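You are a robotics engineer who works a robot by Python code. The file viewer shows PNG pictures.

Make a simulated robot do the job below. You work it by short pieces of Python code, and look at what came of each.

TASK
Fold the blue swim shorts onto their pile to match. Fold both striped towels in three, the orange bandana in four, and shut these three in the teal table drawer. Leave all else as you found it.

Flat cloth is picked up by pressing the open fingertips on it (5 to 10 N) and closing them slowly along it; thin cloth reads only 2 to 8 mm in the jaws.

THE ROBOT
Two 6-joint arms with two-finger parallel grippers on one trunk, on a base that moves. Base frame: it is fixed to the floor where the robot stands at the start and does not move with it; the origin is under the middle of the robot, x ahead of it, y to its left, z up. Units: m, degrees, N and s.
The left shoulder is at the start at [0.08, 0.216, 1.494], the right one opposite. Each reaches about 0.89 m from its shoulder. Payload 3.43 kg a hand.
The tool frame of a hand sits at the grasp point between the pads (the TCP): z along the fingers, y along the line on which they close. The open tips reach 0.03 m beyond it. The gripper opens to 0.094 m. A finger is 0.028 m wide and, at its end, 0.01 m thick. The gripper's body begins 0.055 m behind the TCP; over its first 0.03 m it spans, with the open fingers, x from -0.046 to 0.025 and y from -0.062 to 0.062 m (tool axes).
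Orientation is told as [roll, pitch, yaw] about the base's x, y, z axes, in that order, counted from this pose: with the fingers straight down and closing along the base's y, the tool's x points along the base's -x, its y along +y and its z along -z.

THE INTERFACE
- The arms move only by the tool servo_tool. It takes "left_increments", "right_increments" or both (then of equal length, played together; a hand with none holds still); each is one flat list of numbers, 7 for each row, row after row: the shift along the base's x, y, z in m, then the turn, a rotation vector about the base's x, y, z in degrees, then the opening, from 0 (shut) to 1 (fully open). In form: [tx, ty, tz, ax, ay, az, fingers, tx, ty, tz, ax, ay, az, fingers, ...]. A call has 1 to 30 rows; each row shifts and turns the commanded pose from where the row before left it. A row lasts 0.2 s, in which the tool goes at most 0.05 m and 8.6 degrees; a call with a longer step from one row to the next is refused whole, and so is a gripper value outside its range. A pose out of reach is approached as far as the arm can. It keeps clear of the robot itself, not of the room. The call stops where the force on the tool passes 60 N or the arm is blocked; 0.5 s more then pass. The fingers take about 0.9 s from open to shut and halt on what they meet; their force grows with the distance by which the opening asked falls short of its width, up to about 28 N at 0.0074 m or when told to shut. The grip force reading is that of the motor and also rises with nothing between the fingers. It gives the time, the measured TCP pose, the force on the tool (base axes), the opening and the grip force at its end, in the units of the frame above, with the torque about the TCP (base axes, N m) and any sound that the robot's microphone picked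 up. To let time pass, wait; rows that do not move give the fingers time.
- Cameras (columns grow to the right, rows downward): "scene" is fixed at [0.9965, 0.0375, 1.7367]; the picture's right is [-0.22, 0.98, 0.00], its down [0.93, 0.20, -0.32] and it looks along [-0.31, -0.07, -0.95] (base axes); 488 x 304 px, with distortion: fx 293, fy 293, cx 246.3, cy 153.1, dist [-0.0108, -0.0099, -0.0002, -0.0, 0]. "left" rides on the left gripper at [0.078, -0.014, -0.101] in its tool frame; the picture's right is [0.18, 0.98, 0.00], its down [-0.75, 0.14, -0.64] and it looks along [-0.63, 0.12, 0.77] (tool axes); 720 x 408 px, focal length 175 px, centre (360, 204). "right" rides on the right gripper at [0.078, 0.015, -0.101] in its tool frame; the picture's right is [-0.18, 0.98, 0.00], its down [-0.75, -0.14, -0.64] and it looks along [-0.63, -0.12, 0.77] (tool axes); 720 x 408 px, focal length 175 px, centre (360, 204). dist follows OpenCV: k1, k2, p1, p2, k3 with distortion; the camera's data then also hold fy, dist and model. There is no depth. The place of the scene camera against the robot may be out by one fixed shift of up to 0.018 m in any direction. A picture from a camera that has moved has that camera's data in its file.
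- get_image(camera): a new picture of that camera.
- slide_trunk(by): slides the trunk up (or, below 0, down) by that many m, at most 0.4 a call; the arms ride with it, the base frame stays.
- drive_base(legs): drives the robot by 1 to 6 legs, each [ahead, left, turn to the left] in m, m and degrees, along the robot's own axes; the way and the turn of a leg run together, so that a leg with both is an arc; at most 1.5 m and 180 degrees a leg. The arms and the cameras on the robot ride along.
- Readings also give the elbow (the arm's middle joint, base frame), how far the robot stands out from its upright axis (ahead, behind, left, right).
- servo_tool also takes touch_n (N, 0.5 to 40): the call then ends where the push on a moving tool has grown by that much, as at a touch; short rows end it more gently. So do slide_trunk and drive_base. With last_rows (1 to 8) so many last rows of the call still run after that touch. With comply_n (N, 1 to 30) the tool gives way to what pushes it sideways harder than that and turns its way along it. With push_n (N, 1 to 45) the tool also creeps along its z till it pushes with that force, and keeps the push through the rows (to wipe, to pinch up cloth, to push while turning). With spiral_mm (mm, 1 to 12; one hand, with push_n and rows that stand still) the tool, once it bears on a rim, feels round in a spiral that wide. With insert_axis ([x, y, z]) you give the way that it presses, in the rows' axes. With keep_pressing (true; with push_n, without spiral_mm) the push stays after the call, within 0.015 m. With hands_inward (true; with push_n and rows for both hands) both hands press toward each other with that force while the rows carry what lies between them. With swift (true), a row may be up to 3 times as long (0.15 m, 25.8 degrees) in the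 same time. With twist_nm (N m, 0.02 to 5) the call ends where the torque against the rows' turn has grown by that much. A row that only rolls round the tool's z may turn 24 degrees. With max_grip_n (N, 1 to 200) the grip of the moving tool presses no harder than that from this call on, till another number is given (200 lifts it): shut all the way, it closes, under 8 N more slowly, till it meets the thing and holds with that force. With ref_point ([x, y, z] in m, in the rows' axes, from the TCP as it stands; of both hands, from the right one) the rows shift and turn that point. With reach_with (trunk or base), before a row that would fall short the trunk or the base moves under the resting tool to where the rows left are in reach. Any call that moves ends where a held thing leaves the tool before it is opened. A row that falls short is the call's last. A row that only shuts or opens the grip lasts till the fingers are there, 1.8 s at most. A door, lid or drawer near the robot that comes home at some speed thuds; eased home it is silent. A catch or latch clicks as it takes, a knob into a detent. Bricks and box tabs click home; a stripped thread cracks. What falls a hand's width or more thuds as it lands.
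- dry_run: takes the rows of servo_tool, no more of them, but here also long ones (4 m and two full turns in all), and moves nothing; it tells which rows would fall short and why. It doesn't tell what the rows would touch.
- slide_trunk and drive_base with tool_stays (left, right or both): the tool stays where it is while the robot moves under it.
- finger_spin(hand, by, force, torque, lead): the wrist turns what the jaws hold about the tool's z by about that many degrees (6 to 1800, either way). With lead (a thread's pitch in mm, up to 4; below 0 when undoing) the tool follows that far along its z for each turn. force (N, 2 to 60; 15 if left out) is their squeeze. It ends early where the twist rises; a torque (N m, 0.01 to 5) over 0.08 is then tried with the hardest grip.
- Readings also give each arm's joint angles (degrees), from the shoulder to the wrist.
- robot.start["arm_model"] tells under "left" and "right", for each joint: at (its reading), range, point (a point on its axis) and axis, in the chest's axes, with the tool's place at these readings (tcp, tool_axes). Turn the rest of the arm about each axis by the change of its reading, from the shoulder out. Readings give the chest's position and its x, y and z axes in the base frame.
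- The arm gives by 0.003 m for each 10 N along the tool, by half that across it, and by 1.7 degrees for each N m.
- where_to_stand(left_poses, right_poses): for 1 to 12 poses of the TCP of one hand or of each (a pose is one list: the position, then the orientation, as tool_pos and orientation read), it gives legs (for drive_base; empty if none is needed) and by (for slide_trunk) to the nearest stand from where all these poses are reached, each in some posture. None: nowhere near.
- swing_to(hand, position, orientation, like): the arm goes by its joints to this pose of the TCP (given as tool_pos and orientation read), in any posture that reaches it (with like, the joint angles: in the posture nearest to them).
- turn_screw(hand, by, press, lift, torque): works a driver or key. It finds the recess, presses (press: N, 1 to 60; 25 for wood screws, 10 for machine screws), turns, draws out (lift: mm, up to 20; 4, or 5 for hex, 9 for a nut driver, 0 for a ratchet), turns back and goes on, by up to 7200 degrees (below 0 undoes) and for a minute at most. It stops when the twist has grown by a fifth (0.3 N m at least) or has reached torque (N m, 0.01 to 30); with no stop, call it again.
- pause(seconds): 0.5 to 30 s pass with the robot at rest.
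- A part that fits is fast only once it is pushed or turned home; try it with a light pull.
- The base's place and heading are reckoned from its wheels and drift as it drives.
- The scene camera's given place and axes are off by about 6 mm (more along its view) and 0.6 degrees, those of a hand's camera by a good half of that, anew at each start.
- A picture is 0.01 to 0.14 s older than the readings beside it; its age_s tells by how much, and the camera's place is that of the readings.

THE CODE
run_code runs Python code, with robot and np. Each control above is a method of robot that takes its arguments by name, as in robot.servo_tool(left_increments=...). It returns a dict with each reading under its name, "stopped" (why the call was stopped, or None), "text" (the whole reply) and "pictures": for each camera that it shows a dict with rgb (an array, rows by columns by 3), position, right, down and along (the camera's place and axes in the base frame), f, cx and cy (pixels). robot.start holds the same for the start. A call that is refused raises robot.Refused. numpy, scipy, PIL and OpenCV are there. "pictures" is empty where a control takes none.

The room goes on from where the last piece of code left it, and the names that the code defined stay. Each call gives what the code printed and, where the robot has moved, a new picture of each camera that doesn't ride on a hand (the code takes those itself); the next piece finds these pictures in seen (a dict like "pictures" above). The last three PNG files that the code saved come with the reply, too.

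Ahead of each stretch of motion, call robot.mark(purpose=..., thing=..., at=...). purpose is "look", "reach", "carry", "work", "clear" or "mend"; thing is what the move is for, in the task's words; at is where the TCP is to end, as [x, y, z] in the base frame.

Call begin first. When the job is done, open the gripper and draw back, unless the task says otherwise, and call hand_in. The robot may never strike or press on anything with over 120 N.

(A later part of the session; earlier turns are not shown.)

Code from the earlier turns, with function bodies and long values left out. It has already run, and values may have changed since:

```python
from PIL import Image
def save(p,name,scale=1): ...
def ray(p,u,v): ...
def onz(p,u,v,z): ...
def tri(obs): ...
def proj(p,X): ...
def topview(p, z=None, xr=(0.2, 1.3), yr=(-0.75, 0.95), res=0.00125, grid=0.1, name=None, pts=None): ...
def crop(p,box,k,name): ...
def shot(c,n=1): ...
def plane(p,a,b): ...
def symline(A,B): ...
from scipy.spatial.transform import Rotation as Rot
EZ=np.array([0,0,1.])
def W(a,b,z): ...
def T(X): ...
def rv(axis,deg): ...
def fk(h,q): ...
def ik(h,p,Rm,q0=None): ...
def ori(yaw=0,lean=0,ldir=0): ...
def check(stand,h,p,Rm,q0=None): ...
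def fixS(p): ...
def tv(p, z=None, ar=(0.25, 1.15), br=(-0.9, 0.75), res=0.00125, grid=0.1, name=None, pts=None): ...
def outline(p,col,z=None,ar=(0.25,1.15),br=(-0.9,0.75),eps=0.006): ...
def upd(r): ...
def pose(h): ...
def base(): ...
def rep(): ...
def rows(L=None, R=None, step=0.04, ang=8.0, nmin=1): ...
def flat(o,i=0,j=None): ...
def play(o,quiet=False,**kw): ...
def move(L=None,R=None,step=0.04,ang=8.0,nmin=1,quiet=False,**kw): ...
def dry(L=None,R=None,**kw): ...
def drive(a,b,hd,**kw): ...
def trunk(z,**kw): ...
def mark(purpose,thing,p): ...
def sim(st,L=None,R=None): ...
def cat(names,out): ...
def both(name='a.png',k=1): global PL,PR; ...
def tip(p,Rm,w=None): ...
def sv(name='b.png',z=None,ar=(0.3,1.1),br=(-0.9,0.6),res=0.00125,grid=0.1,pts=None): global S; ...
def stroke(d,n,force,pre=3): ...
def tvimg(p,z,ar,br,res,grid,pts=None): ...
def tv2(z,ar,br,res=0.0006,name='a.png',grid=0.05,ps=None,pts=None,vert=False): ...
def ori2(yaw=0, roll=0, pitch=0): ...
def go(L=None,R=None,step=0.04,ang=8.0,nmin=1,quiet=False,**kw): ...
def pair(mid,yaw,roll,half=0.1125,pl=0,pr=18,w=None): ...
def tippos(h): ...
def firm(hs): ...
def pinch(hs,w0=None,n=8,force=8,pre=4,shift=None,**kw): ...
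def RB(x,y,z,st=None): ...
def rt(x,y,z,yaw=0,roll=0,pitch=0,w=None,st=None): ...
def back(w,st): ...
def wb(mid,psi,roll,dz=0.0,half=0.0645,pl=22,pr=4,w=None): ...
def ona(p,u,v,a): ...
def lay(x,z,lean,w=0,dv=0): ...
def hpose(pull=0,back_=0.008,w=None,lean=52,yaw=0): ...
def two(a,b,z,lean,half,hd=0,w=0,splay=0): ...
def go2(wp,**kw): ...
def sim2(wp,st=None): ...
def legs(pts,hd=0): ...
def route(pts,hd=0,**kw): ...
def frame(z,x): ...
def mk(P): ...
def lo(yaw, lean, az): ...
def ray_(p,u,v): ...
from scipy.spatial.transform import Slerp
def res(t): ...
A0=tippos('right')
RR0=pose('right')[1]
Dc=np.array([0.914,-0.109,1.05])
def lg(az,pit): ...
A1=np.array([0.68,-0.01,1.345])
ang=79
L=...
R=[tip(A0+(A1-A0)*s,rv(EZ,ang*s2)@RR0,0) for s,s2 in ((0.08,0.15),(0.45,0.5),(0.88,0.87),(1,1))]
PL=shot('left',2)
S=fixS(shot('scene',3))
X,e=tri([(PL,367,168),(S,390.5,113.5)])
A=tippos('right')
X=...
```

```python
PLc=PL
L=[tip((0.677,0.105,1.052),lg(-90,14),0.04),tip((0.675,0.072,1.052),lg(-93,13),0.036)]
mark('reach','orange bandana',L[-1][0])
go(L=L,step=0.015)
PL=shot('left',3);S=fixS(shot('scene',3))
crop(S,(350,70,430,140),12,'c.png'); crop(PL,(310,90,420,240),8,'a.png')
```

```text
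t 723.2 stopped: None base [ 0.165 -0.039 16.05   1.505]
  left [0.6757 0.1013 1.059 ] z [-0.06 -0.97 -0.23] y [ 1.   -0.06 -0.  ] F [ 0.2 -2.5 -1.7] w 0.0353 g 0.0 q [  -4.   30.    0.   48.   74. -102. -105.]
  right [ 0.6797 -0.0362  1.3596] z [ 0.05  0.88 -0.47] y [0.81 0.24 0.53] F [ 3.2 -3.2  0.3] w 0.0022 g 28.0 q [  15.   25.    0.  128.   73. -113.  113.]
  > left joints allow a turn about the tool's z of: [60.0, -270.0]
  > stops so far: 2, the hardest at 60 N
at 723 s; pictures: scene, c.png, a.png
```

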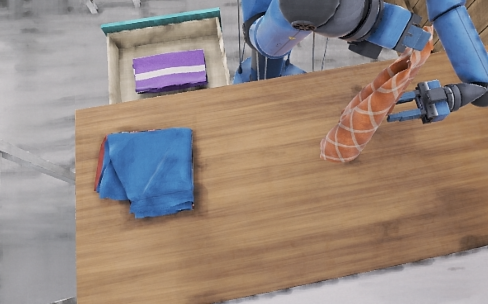

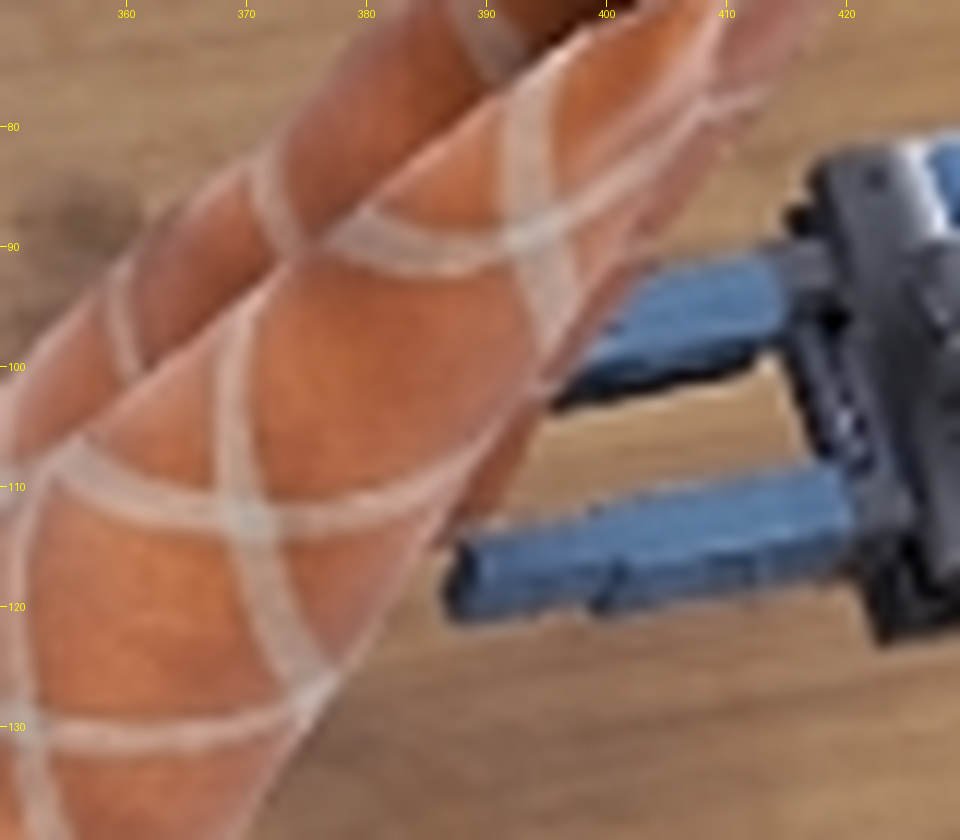

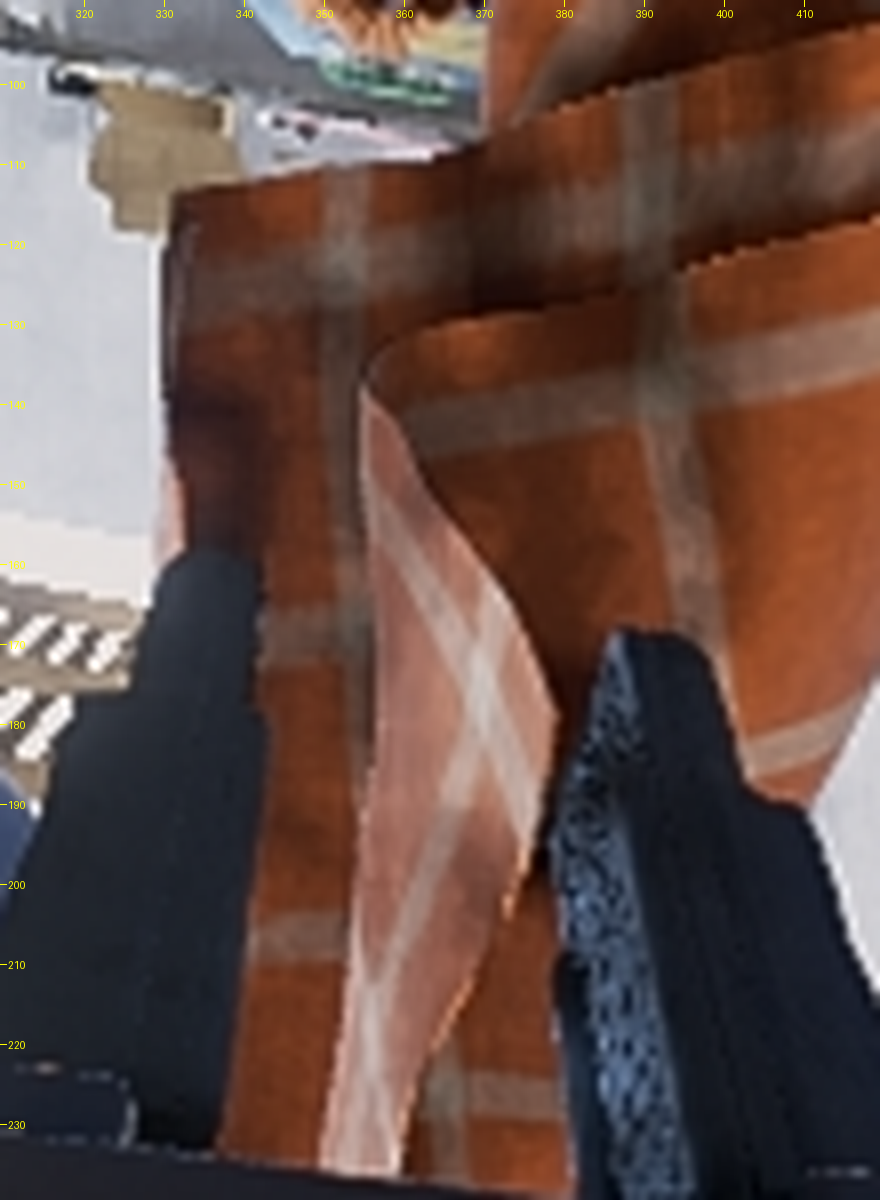

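```python
for nm,a_,b_ in (('corner',(367,168),(379,179)),('cross',(359,166),(369.5,176)),('cross2',(349,201),(356,217)),('fold',(345,139),(355,137)),('panel',(370,141),(392,137))):
    X,e=tri([(PLc,*a_),(PL,*b_)]); X=T(X); p_,R_l=pose('left'); print(nm,X.round(4),e,'tool',(R_l.T@(X-p_)).round(4))
```

```text
corner [0.6889 0.0723 1.0502] [0.001, 0.001] tool [0.0021 0.0148 0.0294]
cross [0.6811 0.0582 1.0527] [0.0018, 0.0018] tool [-0.0036  0.0079  0.043 ]
cross2 [0.6795 0.0285 1.1181] [0.0002, 0.0002] tool [-0.074   0.0077  0.0572]
fold [0.6613 0.0029 1.0262] [0.0022, 0.0022] tool [ 0.0096 -0.0087  0.1039]
panel [ 0.7117 -0.0439  1.0233] [0.0002, 0.0002] tool [0.0023 0.0442 0.1472]
at 723 s; pictures: none, as the robot has not moved
```

```python
t_=tip((0.679,0.045,1.048),lg(-94,13),0.03)
mark('reach','orange bandana',t_[0])
go(L=[t_,(None,None,0)],step=0.01,nmin=3)
PL=shot('left',3);S=fixS(shot('scene',3))
crop(S,(340,70,430,150),10,'c.png'); crop(PL,(300,70,440,240),7,'a.png')
```

```text
t 725.2 stopped: None base [ 0.165 -0.039 16.05   1.505]
  left [0.6812 0.0743 1.0555] z [-0.07 -0.97 -0.23] y [ 1.   -0.07  0.  ] F [ 0.4 -1.5 -1.1] w 0.0058 g 15.3 q [  -7.   30.    0.   46.   74.  -99. -106.]
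  right [ 0.6799 -0.0364  1.3596] z [ 0.05  0.88 -0.47] y [0.81 0.24 0.53] F [ 3.3 -3.1  0.2] w 0.0022 g 28.6 q [  15.   25.    0.  128.   73. -113.  113.]
  > left joints allow a turn about the tool's z of: [60.0, -270.0]
  > stops so far: 2, the hardest at 60 N
at 727 s; pictures: scene, c.png, a.png
```

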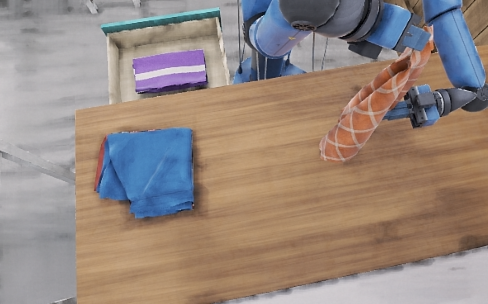

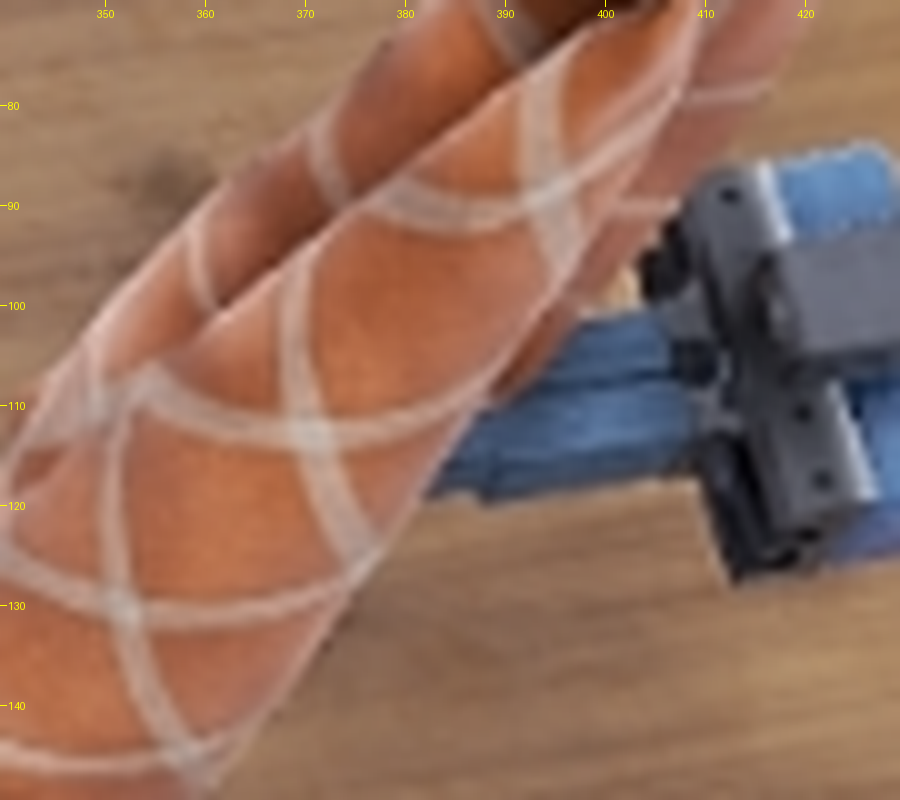

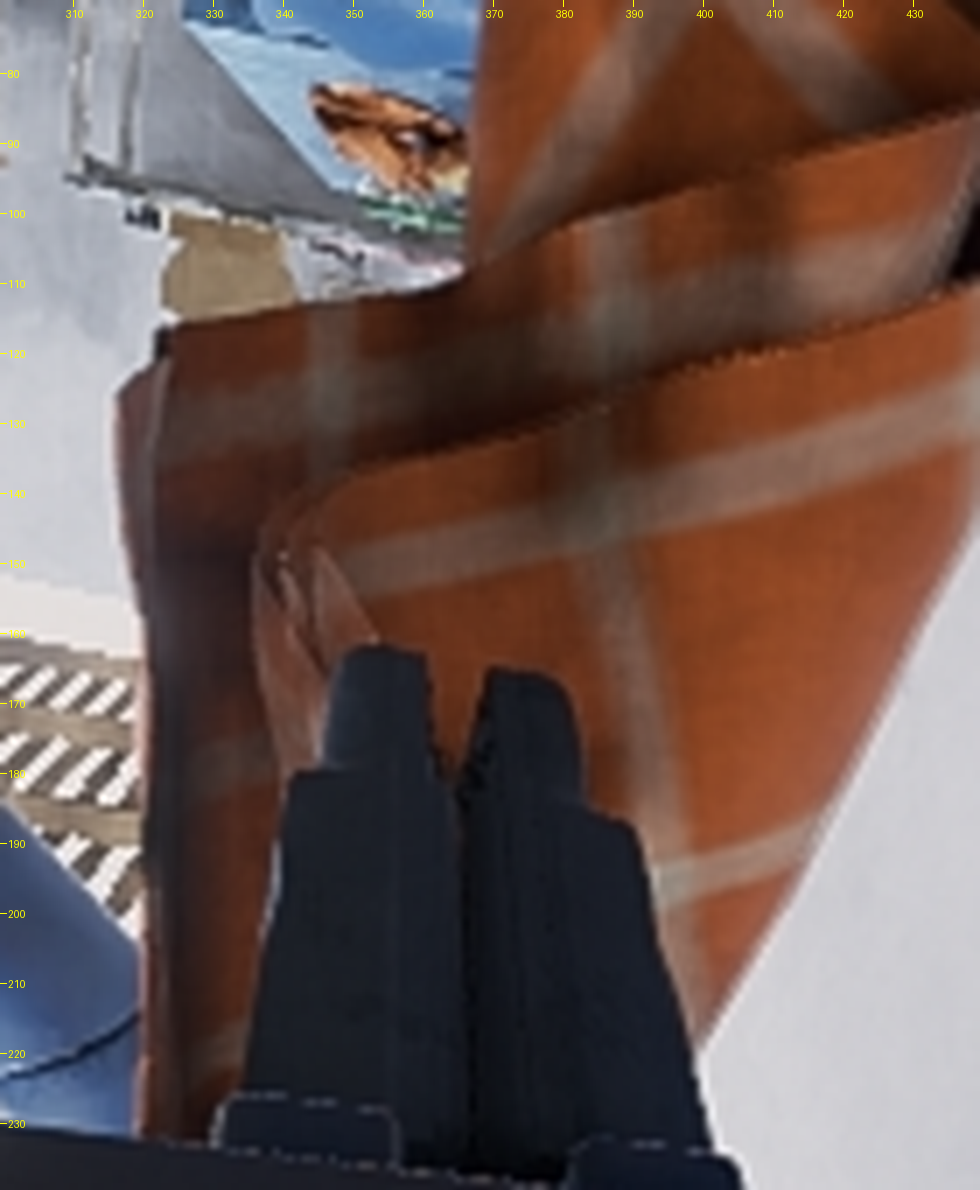

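```python
r=upd(robot.pause(seconds=0.5)); rep()
PL=shot('left',6)
im=Image.fromarray(PL['rgb']).crop((320,120,410,230)).resize((990,1210),Image.BICUBIC)
a_=np.array(im).astype(float)/255; Image.fromarray((np.clip(a_*1.8,0,1)**0.7*255).astype(np.uint8)).save('a.png')
```

```text
t 729.4 stopped: None base [ 0.165 -0.039 16.05   1.505]
  left [0.6816 0.0743 1.0551] z [-0.07 -0.97 -0.23] y [ 1.   -0.07  0.  ] F [-0.3 -1.9 -1.2] w 0.0054 g 28.3 q [  -7.   30.    0.   46.   74.  -99. -106.]
  right [ 0.6798 -0.0363  1.3596] z [ 0.05  0.88 -0.47] y [0.81 0.24 0.53] F [ 3.2 -3.2  0.2] w 0.0022 g 28.5 q [  15.   25.    0.  128.   73. -113.  113.]
  > stops so far: 2, the hardest at 60 N
at 731 s; pictures: scene, a.png
```

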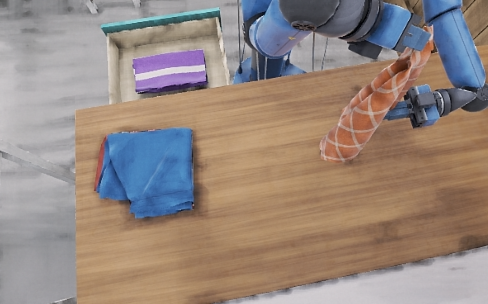

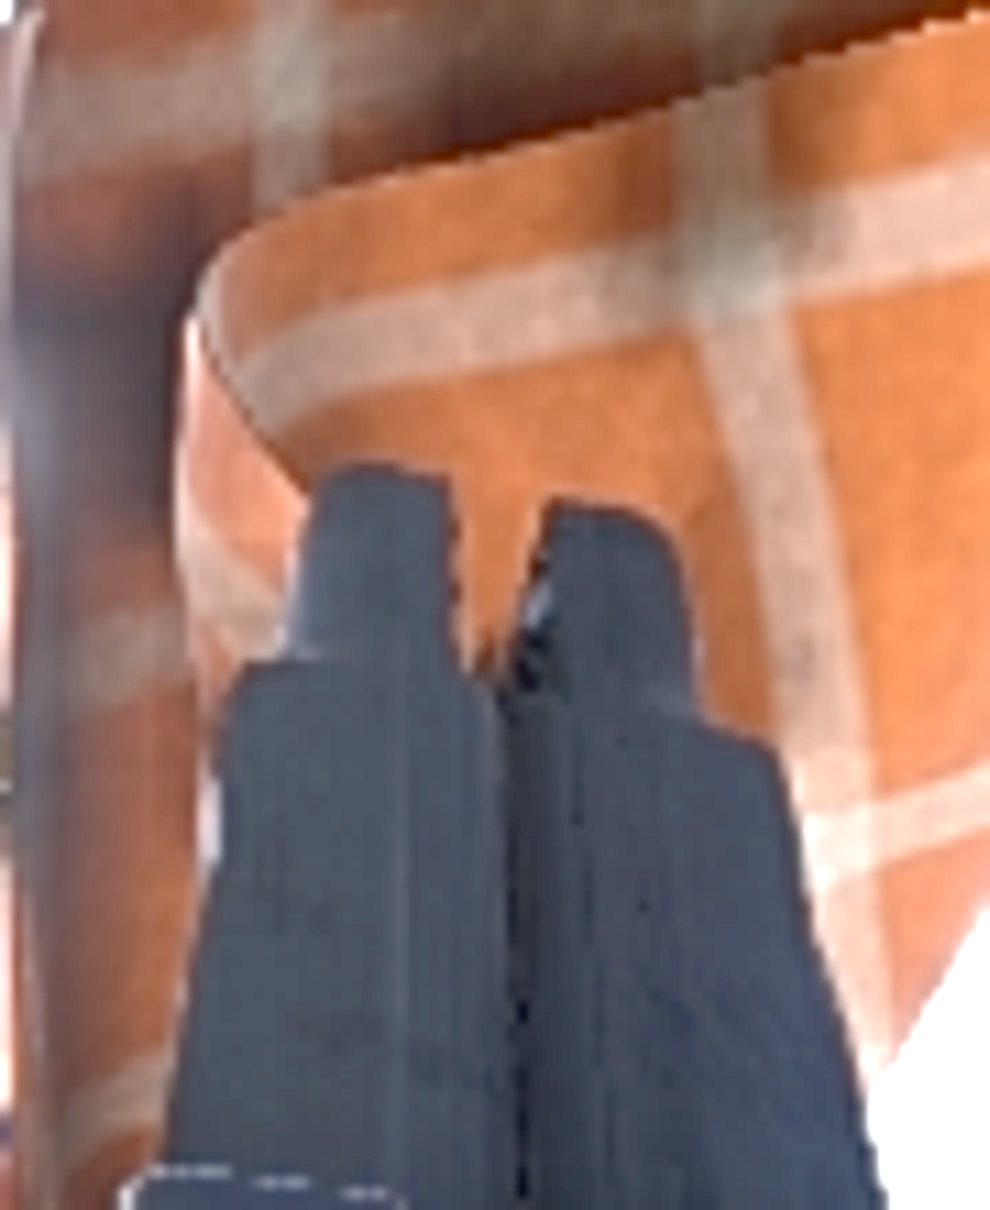

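```python
HD=-25; U=rv(EZ,HD)@np.array([1.,0,0]); V=rv(EZ,HD)@np.array([0,1.,0]); C0=np.array([0.61,0.09,0])
def bp(s,z,lean,half=0.14,t=0,w=0,splay=0):
    c=C0+s*U+t*V; return two(c[0],c[1],z,lean,half,HD,w,splay)
st=base()
for zc in (1.505,1.45):
    wp=[bp(-0.01,1.17,50),bp(0,1.115,45),bp(0.07,1.09,38),bp(0.215,0.97,28),bp(0.13,0.90,38),bp(0.055,0.815,45),bp(0.01,0.83,48)]
    print(zc); sim((st[0],st[1],st[2],zc),[w[0] for w in wp],[w[1] for w in wp])
print(np.linalg.norm(tippos('left')-tippos('right')))
```

```text
1.505
left [0.639 0.231 1.189] [   3.    4.    0.  125.   32.  -89. -122.] err 0.0 elbow [0.24 0.21 1.15]
left [0.65  0.226 1.136] [  -0.    4.    0.  118.   28.  -85. -124.] err 0.0 elbow [0.24 0.21 1.15]
left [0.716 0.195 1.114] [  -8.   14.    0.  103.   20.  -84. -119.] err 0.0 elbow [0.31 0.21 1.16]
left [0.851 0.132 0.996] [ -18.   43.    0.   37.   13.  -55. -118.] err 0.0 elbow [0.46 0.18 1.27]
left [0.77  0.17  0.924] [ -12.   22.    0.   56.   24.  -47. -130.] err 0.0 elbow [0.35 0.2  1.18]
left [0.7   0.203 0.836] [  -5.   16.    0.   46.   50.  -33. -162.] err 0.0 elbow [0.31 0.22 1.17]
left [0.658 0.222 0.85 ] [  -0.    6.    0.   60.   51.  -38. -165.] err 0.0 elbow [0.25 0.21 1.15]
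right [ 0.521 -0.023  1.189] [ -57.   -7.    0.  135.  -60. -115.  -28.] err 0.0176 elbow [ 0.3  -0.23  1.14]
right [ 0.532 -0.028  1.136] [ -53.   -8.    0.  130.  -51. -115.  -22.] err 0.0 elbow [ 0.3  -0.23  1.14]
right [ 0.598 -0.059  1.114] [ -34.   -7.    0.  128.  -38. -106.  -31.] err 0.0 elbow [ 0.3  -0.23  1.14]
right [ 0.733 -0.122  0.996] [ -6.   3.   0. 100. -20. -83. -44.] err 0.0 elbow [ 0.35 -0.2   1.15]
right [ 0.652 -0.084  0.924] [-23.  -7.   0.  94. -36. -72. -19.] err 0.0 elbow [ 0.29 -0.23  1.14]
right [ 0.581 -0.051  0.836] [-41.  -6.   0.  72. -49. -69.  12.] err 0.0 elbow [ 0.3  -0.22  1.14]
right [ 0.54  -0.032  0.85 ] [-53.  -7.   0.  74. -49. -78.  19.] err 0.0 elbow [ 0.3  -0.23  1.14]
1.45
left [0.639 0.231 1.189] [   3.   10.    0.  130.   32.  -98. -116.] err 0.0 elbow [0.28 0.22 1.1 ]
left [0.65  0.226 1.136] [  -0.    8.    0.  123.   28.  -94. -119.] err 0.0 elbow [0.27 0.22 1.1 ]
left [0.716 0.195 1.114] [  -8.   18.    0.  109.   20.  -93. -116.] err 0.0 elbow [0.33 0.21 1.12]
left [0.851 0.132 0.996] [ -18.   41.    0.   52.   12.  -67. -115.] err 0.0 elbow [0.45 0.18 1.2 ]
left [0.77  0.17  0.924] [ -12.   20.    0.   70.   21.  -57. -125.] err 0.0 elbow [0.34 0.2  1.12]
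left [0.7   0.203 0.836] [  -5.   10.    0.   65.   38.  -43. -147.] err 0.0 elbow [0.28 0.21 1.1 ]
left [0.658 0.222 0.85 ] [  -0.    2.    0.   76.   42.  -47. -152.] err 0.0 elbow [0.23 0.2  1.09]
right [ 0.521 -0.023  1.189] [ -58.   -3.    0.  141.  -65. -115.  -37.] err 0.0345 elbow [ 0.31 -0.21  1.09]
right [ 0.532 -0.028  1.136] [ -53.   -6.    0.  137.  -54. -115.  -30.] err 0.0204 elbow [ 0.3  -0.23  1.09]
right [ 0.598 -0.059  1.114] [ -34.   -2.    0.  134.  -41. -115.  -39.] err 0.0 elbow [ 0.32 -0.2   1.09]
right [ 0.733 -0.122  0.996] [ -6.   4.   0. 108. -20. -92. -47.] err 0.0 elbow [ 0.36 -0.2   1.09]
right [ 0.652 -0.084  0.924] [-23.  -8.   0. 105. -34. -80. -25.] err 0.0 elbow [ 0.29 -0.23  1.09]
right [ 0.581 -0.051  0.836] [-41. -10.   0.  87. -46. -76.   4.] err 0.0 elbow [ 0.29 -0.24  1.09]
right [ 0.54  -0.032  0.85 ] [-53. -10.   0.  89. -48. -85.  11.] err 0.0 elbow [ 0.29 -0.25  1.09]
0.30232302414818774
at 731 s; pictures: none, as the robot has not moved
```

```python
HD=20; U=rv(EZ,HD)@np.array([1.,0,0]); V=rv(EZ,HD)@np.array([0,1.,0]); C0=np.array([0.61,0.085,0])
wp=[bp(-0.01,1.17,50),bp(0,1.115,45),bp(0.07,1.09,38),bp(0.215,0.97,28),bp(0.13,0.90,38),bp(0.055,0.815,45),bp(0.01,0.83,48)]
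sim(base(),[w[0] for w in wp],[w[1] for w in wp])
A0=tippos('right'); D0=tippos('left'); RL0=pose('left')[1]; RR0=pose('right')[1]
fin=bp(-0.01,1.19,50); A2=fin[1][0]+0.03*fin[1][1][:,2]; D2=fin[0][0]+0.03*fin[0][1][:,2]
slL=Slerp([0,1],Rot.from_matrix([RL0,fin[0][1]]))
d0=D0-A0; th0=np.degrees(np.arctan2(-d0[2],np.hypot(*d0[:2]))); print(th0,np.linalg.norm(d0))
L=[];R=[]
for s in np.linspace(0,1,9)[1:]:
    As=A0+(A2-A0)*s; th=np.radians(th0*(1-s)); az=np.radians(90+(HD)*s); r_=0.30-0.022*min(1,3*s)
    Ds=As+r_*np.array([np.cos(th)*np.cos(az),np.cos(th)*np.sin(az),-np.sin(th)])
    R.append(tip(As,lo(-56+(146+HD)*s,62-12*s,87+(HD-87)*s),0)); L.append(tip(Ds,slL(s).as_matrix(),0))
print(np.abs(R[-1][1]-fin[1][1]).max(), L[-1][0]-fin[0][0])
print(robot.dry_run(**flat(rows(L,R)))['text'], len(rows(L,R)['left']))
```

```text
left [0.531 0.205 1.189] [-27. -16.   0. 145. -23. -85. -67.] err 0.0 elbow [0.12 0.2  1.15]
left [0.542 0.209 1.136] [-24. -16.   0. 137. -20. -81. -66.] err 0.0 elbow [0.12 0.2  1.15]
left [0.611 0.234 1.114] [-16.  -3.   0. 124. -12. -85. -73.] err 0.0 elbow [0.2  0.19 1.14]
left [0.751 0.285 0.996] [ -9.  21.   0.  75.  -6. -69. -77.] err 0.0 elbow [0.34 0.21 1.18]
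left [0.667 0.255 0.924] [-13.   3.   0.  83. -13. -50. -68.] err 0.0 elbow [0.23 0.19 1.15]
left [0.594 0.228 0.836] [-19.  -6.   0.  73. -35. -28. -42.] err 0.0 elbow [0.18 0.19 1.14]
left [0.551 0.212 0.85 ] [-24. -14.   0.  81. -44. -30. -31.] err 0.0 elbow [0.13 0.2  1.14]
right [ 0.627 -0.058  1.189] [-16. -15.   0. 145.  -9. -81. -81.] err 0.0 elbow [ 0.25 -0.25  1.15]
right [ 0.638 -0.054  1.136] [-15. -15.   0. 136.  -8. -77. -80.] err 0.0 elbow [ 0.25 -0.25  1.15]
right [ 0.706 -0.029  1.114] [-12.  -1.   0. 122.  -5. -83. -83.] err 0.0 elbow [ 0.33 -0.21  1.14]
right [0.847 0.022 0.996] [ -9.  24.   0.  70.  -3. -66. -84.] err 0.0 elbow [ 0.47 -0.15  1.19]
right [ 0.763 -0.008  0.924] [-11.   5.   0.  80.  -6. -48. -81.] err 0.0 elbow [ 0.36 -0.19  1.15]
right [ 0.69  -0.035  0.836] [-13.  -4.   0.  71. -16. -23. -68.] err 0.0 elbow [ 0.31 -0.22  1.14]
right [ 0.646 -0.051  0.85 ] [-15. -13.   0.  80. -23. -21. -61.] err 0.0 elbow [ 0.26 -0.25  1.14]
79.51055049917427 0.30232302414818774
2.220446049250313e-16 [ 0.0007 -0.0019  0.    ]
Traceback (most recent call last):
  File "code189", line 15, in <module>
    print(robot.dry_run(**flat(rows(L,R)))['text'], len(rows(L,R)['left']))
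          ~~~~~~~~~~~~~^^^^^^^^^^^^^^^^^^^
Refused: increments must be a list of 7 to 210 entries
at 731 s; pictures: none, as the robot has not moved
```

```python
mark('work','orange bandana',L[-1][0])
go(L[:4],R[:4])
S=fixS(shot('scene',2)); both('a.png',1.4); save(S,'c.png',2.5)
```

```text
t 735.3 stopped: None base [ 0.165 -0.039 16.05   1.505]
  left [0.6138 0.1965 1.112 ] z [ 0.44 -0.53 -0.72] y [0.9  0.26 0.36] F [ 0.3  0.1 -0.9] w 0.0054 g 28.4 q [  3.   3.   0. 114.  40. -96. -87.]
  right [ 0.6501 -0.0494  1.2845] z [ 0.49  0.67 -0.56] y [-0.57  0.73  0.37] F [ 2.8 -0.9  1.4] w 0.0022 g 28.3 q [   8.    3.    0.  147.   37. -101.    5.]
  > left joints allow a turn about the tool's z of: [80.0, -260.0]
  > right joints allow a turn about the tool's z of: [160.0, -170.0]
  > stops so far: 2, the hardest at 60 N
at 736 s; pictures: scene, a.png, c.png
```

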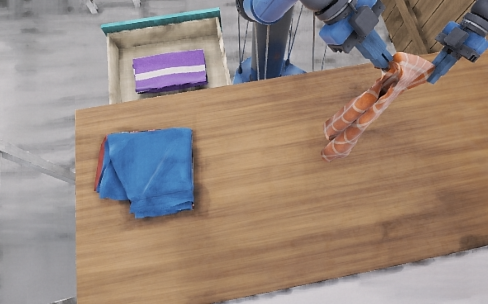

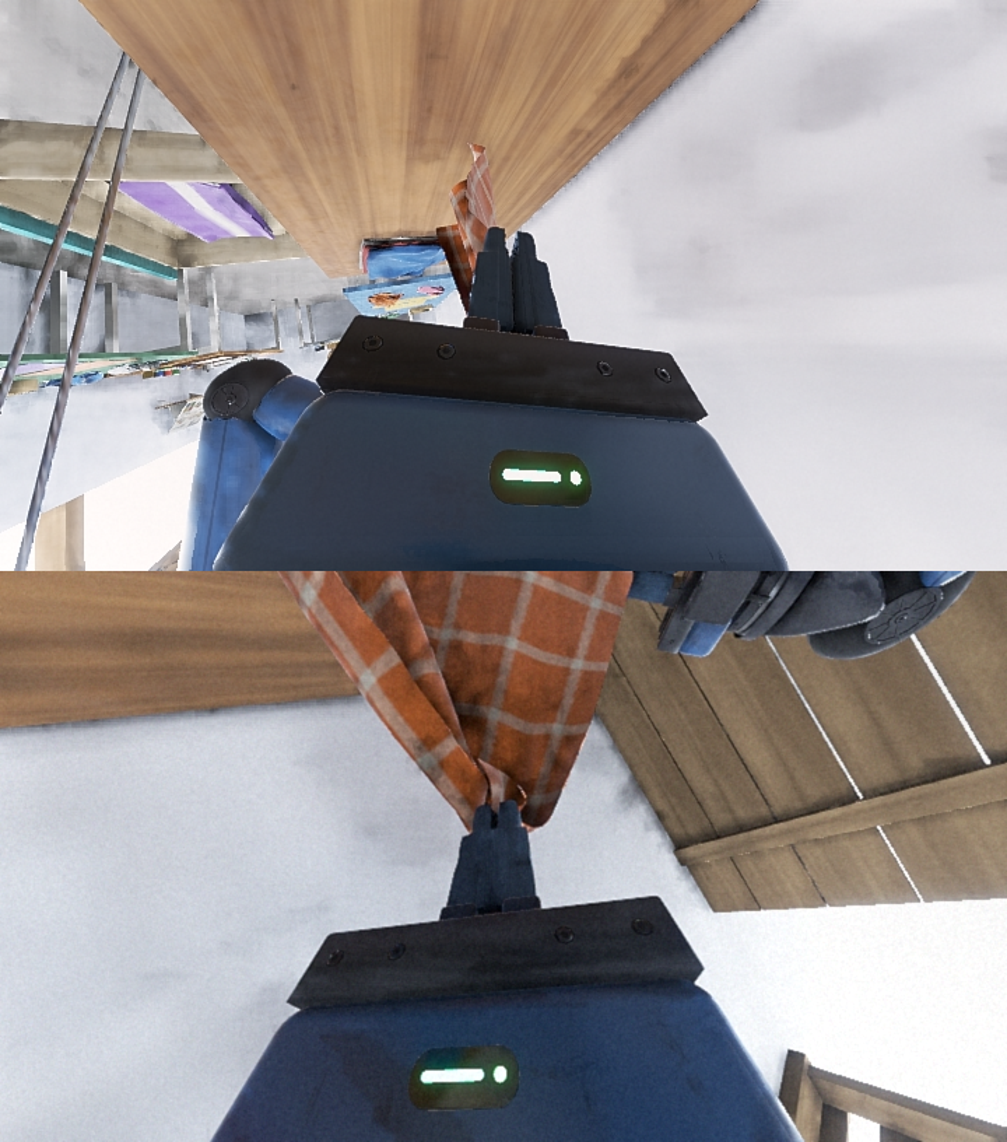

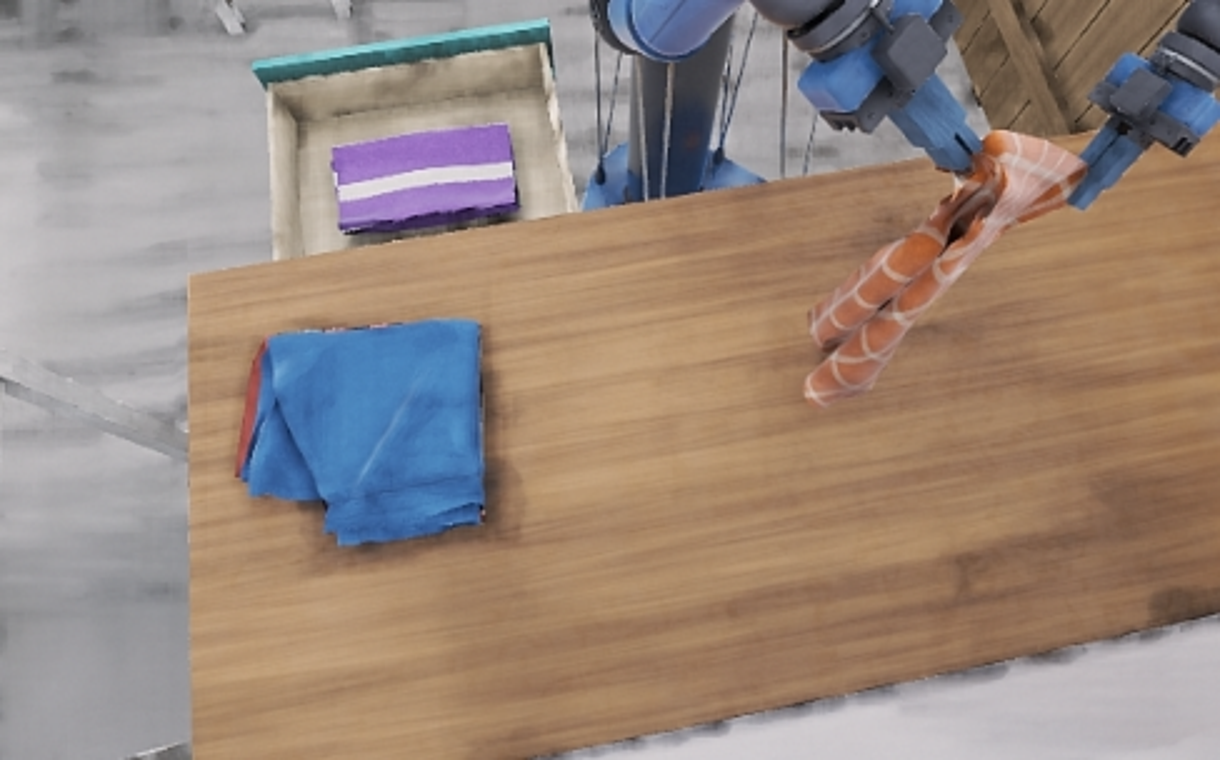

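```python
sh=0.02*U
L2=[(p_+sh*min(1,(i+1)/1.5),R_m,w_) for i,(p_,R_m,w_) in enumerate(L[4:])]; R2=[(p_+sh*min(1,(i+1)/1.5),R_m,w_) for i,(p_,R_m,w_) in enumerate(R[4:])]
go(L2,R2)
robot.pause(seconds=1)
S=fixS(shot('scene',2)); both('a.png',1.4); save(S,'c.png',2.5)
```

```text
t 740.3 stopped: None base [ 0.165 -0.039 16.05   1.505]
  left [0.5508 0.2103 1.2089] z [ 0.72  0.26 -0.64] y [0.6  0.22 0.77] F [3.3 2.6 1.1] w 0.0054 g 28.9 q [-25. -11.   0. 146. -22. -88. -70.]
  right [ 0.6445 -0.0509  1.2096] z [ 0.72  0.27 -0.64] y [-0.6  -0.22 -0.77] F [ 1.7 -0.2  3. ] w 0.0022 g 27.9 q [-15. -10.   0. 145.  -8. -86. -82.]
  > left joints allow a turn about the tool's z of: [100.0, -240.0]
  > right joints allow a turn about the tool's z of: [250.0, -90.0]
  > stops so far: 2, the hardest at 60 N
at 742 s; pictures: scene, a.png, c.png
```

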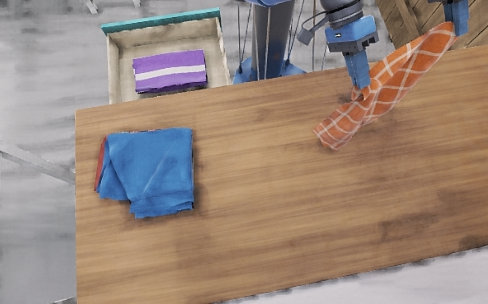

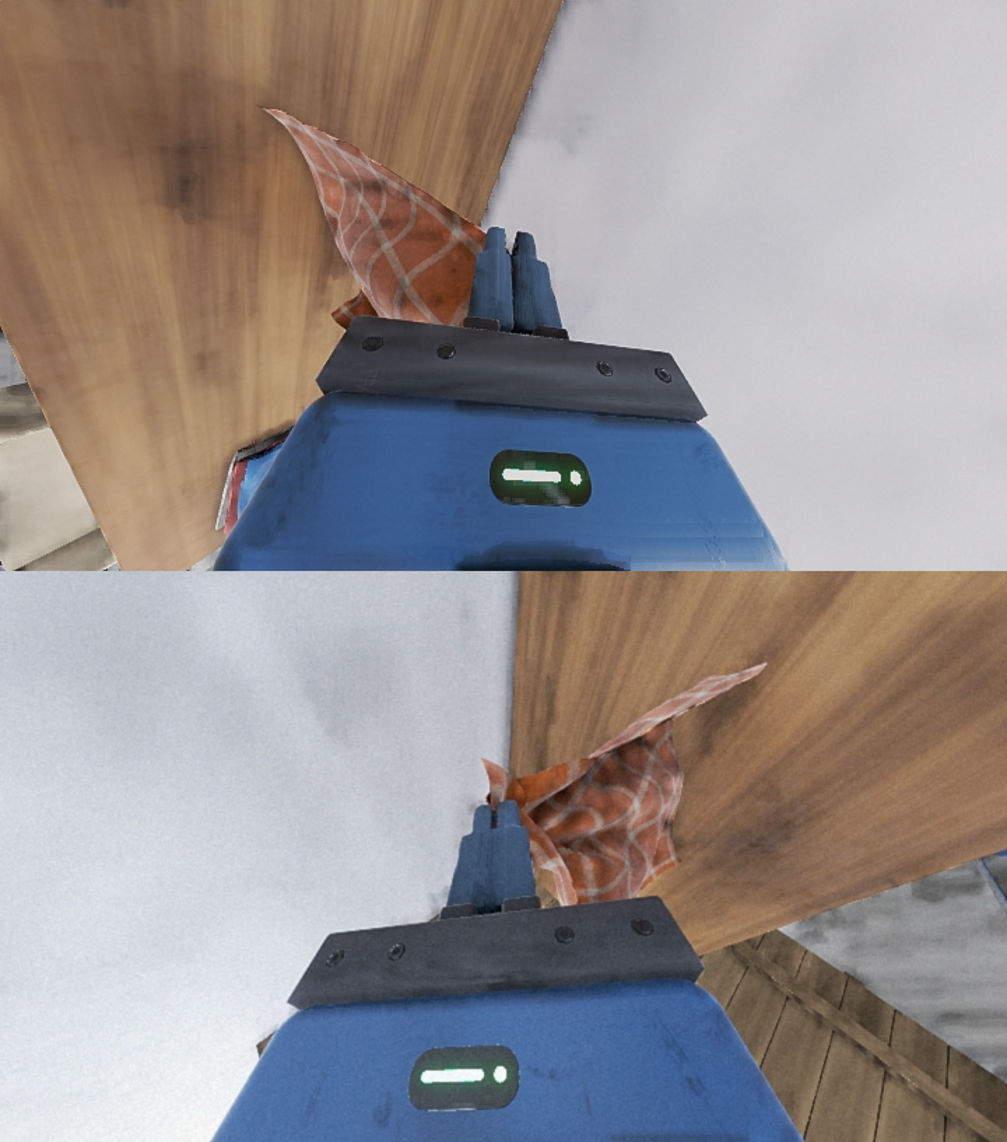

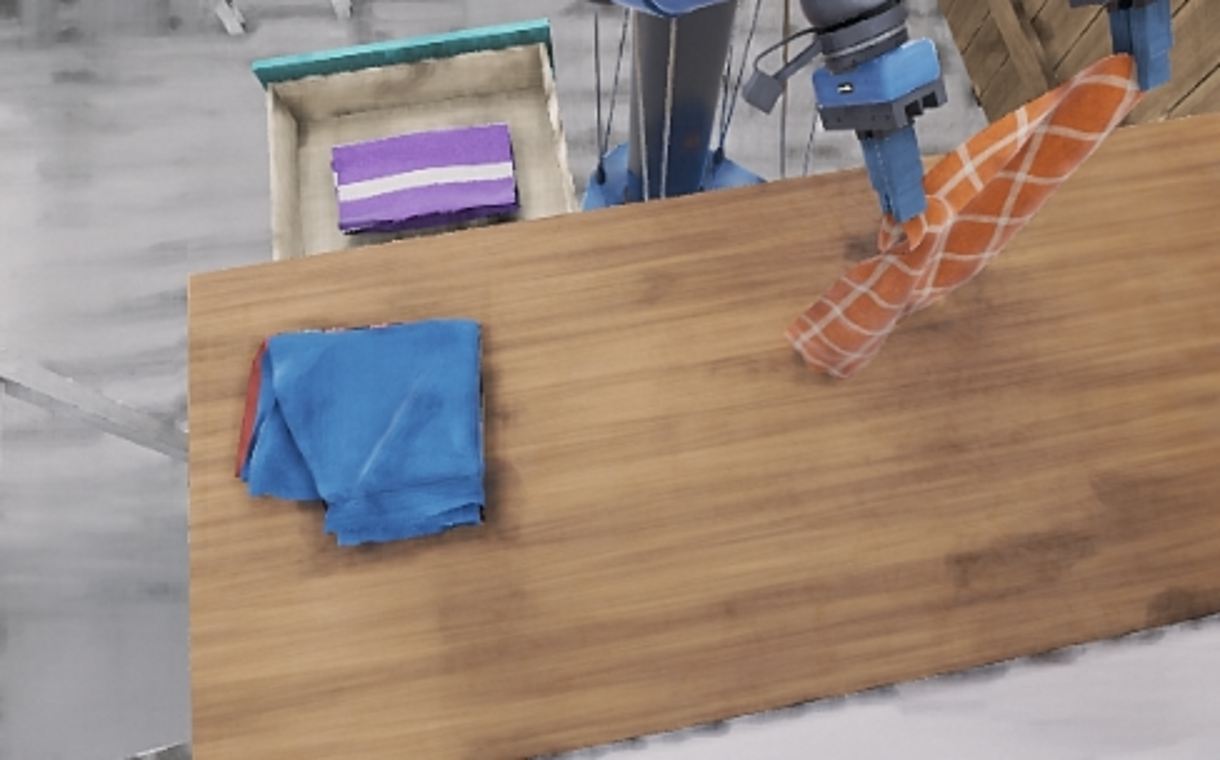

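```python
mark('work','orange bandana',bp(0.0,1.16,46,0.15)[0][0])
go2([bp(0.005,1.16,47,0.151)],step=0.012)
robot.pause(seconds=1.5)
S=fixS(shot('scene',2)); PL=shot('left',2);PR=shot('right',2)
crop(PL,(160,40,400,270),5,'a.png'); crop(PR,(330,30,580,260),5,'b.png'); crop(S,(295,10,488,170),7,'c.png')
```

```text
t 744.2 stopped: None base [ 0.165 -0.039 16.05   1.505]
  left [0.5422 0.222  1.1806] z [ 0.69  0.25 -0.68] y [0.64 0.23 0.73] F [3.  2.3 1.9] w 0.0054 g 28.1 q [-22. -14.   0. 144. -19. -86. -71.]
  right [ 0.6454 -0.0634  1.1808] z [ 0.69  0.25 -0.68] y [-0.64 -0.24 -0.73] F [-0.   1.   1.9] w 0.0022 g 28.7 q [-12. -12.   0. 142.  -6. -84. -84.]
  > left joints allow a turn about the tool's z of: [100.0, -240.0]
  > right joints allow a turn about the tool's z of: [250.0, -80.0]
  > stops so far: 2, the hardest at 60 N
at 746 s; pictures: scene, a.png, b.png, c.png
```

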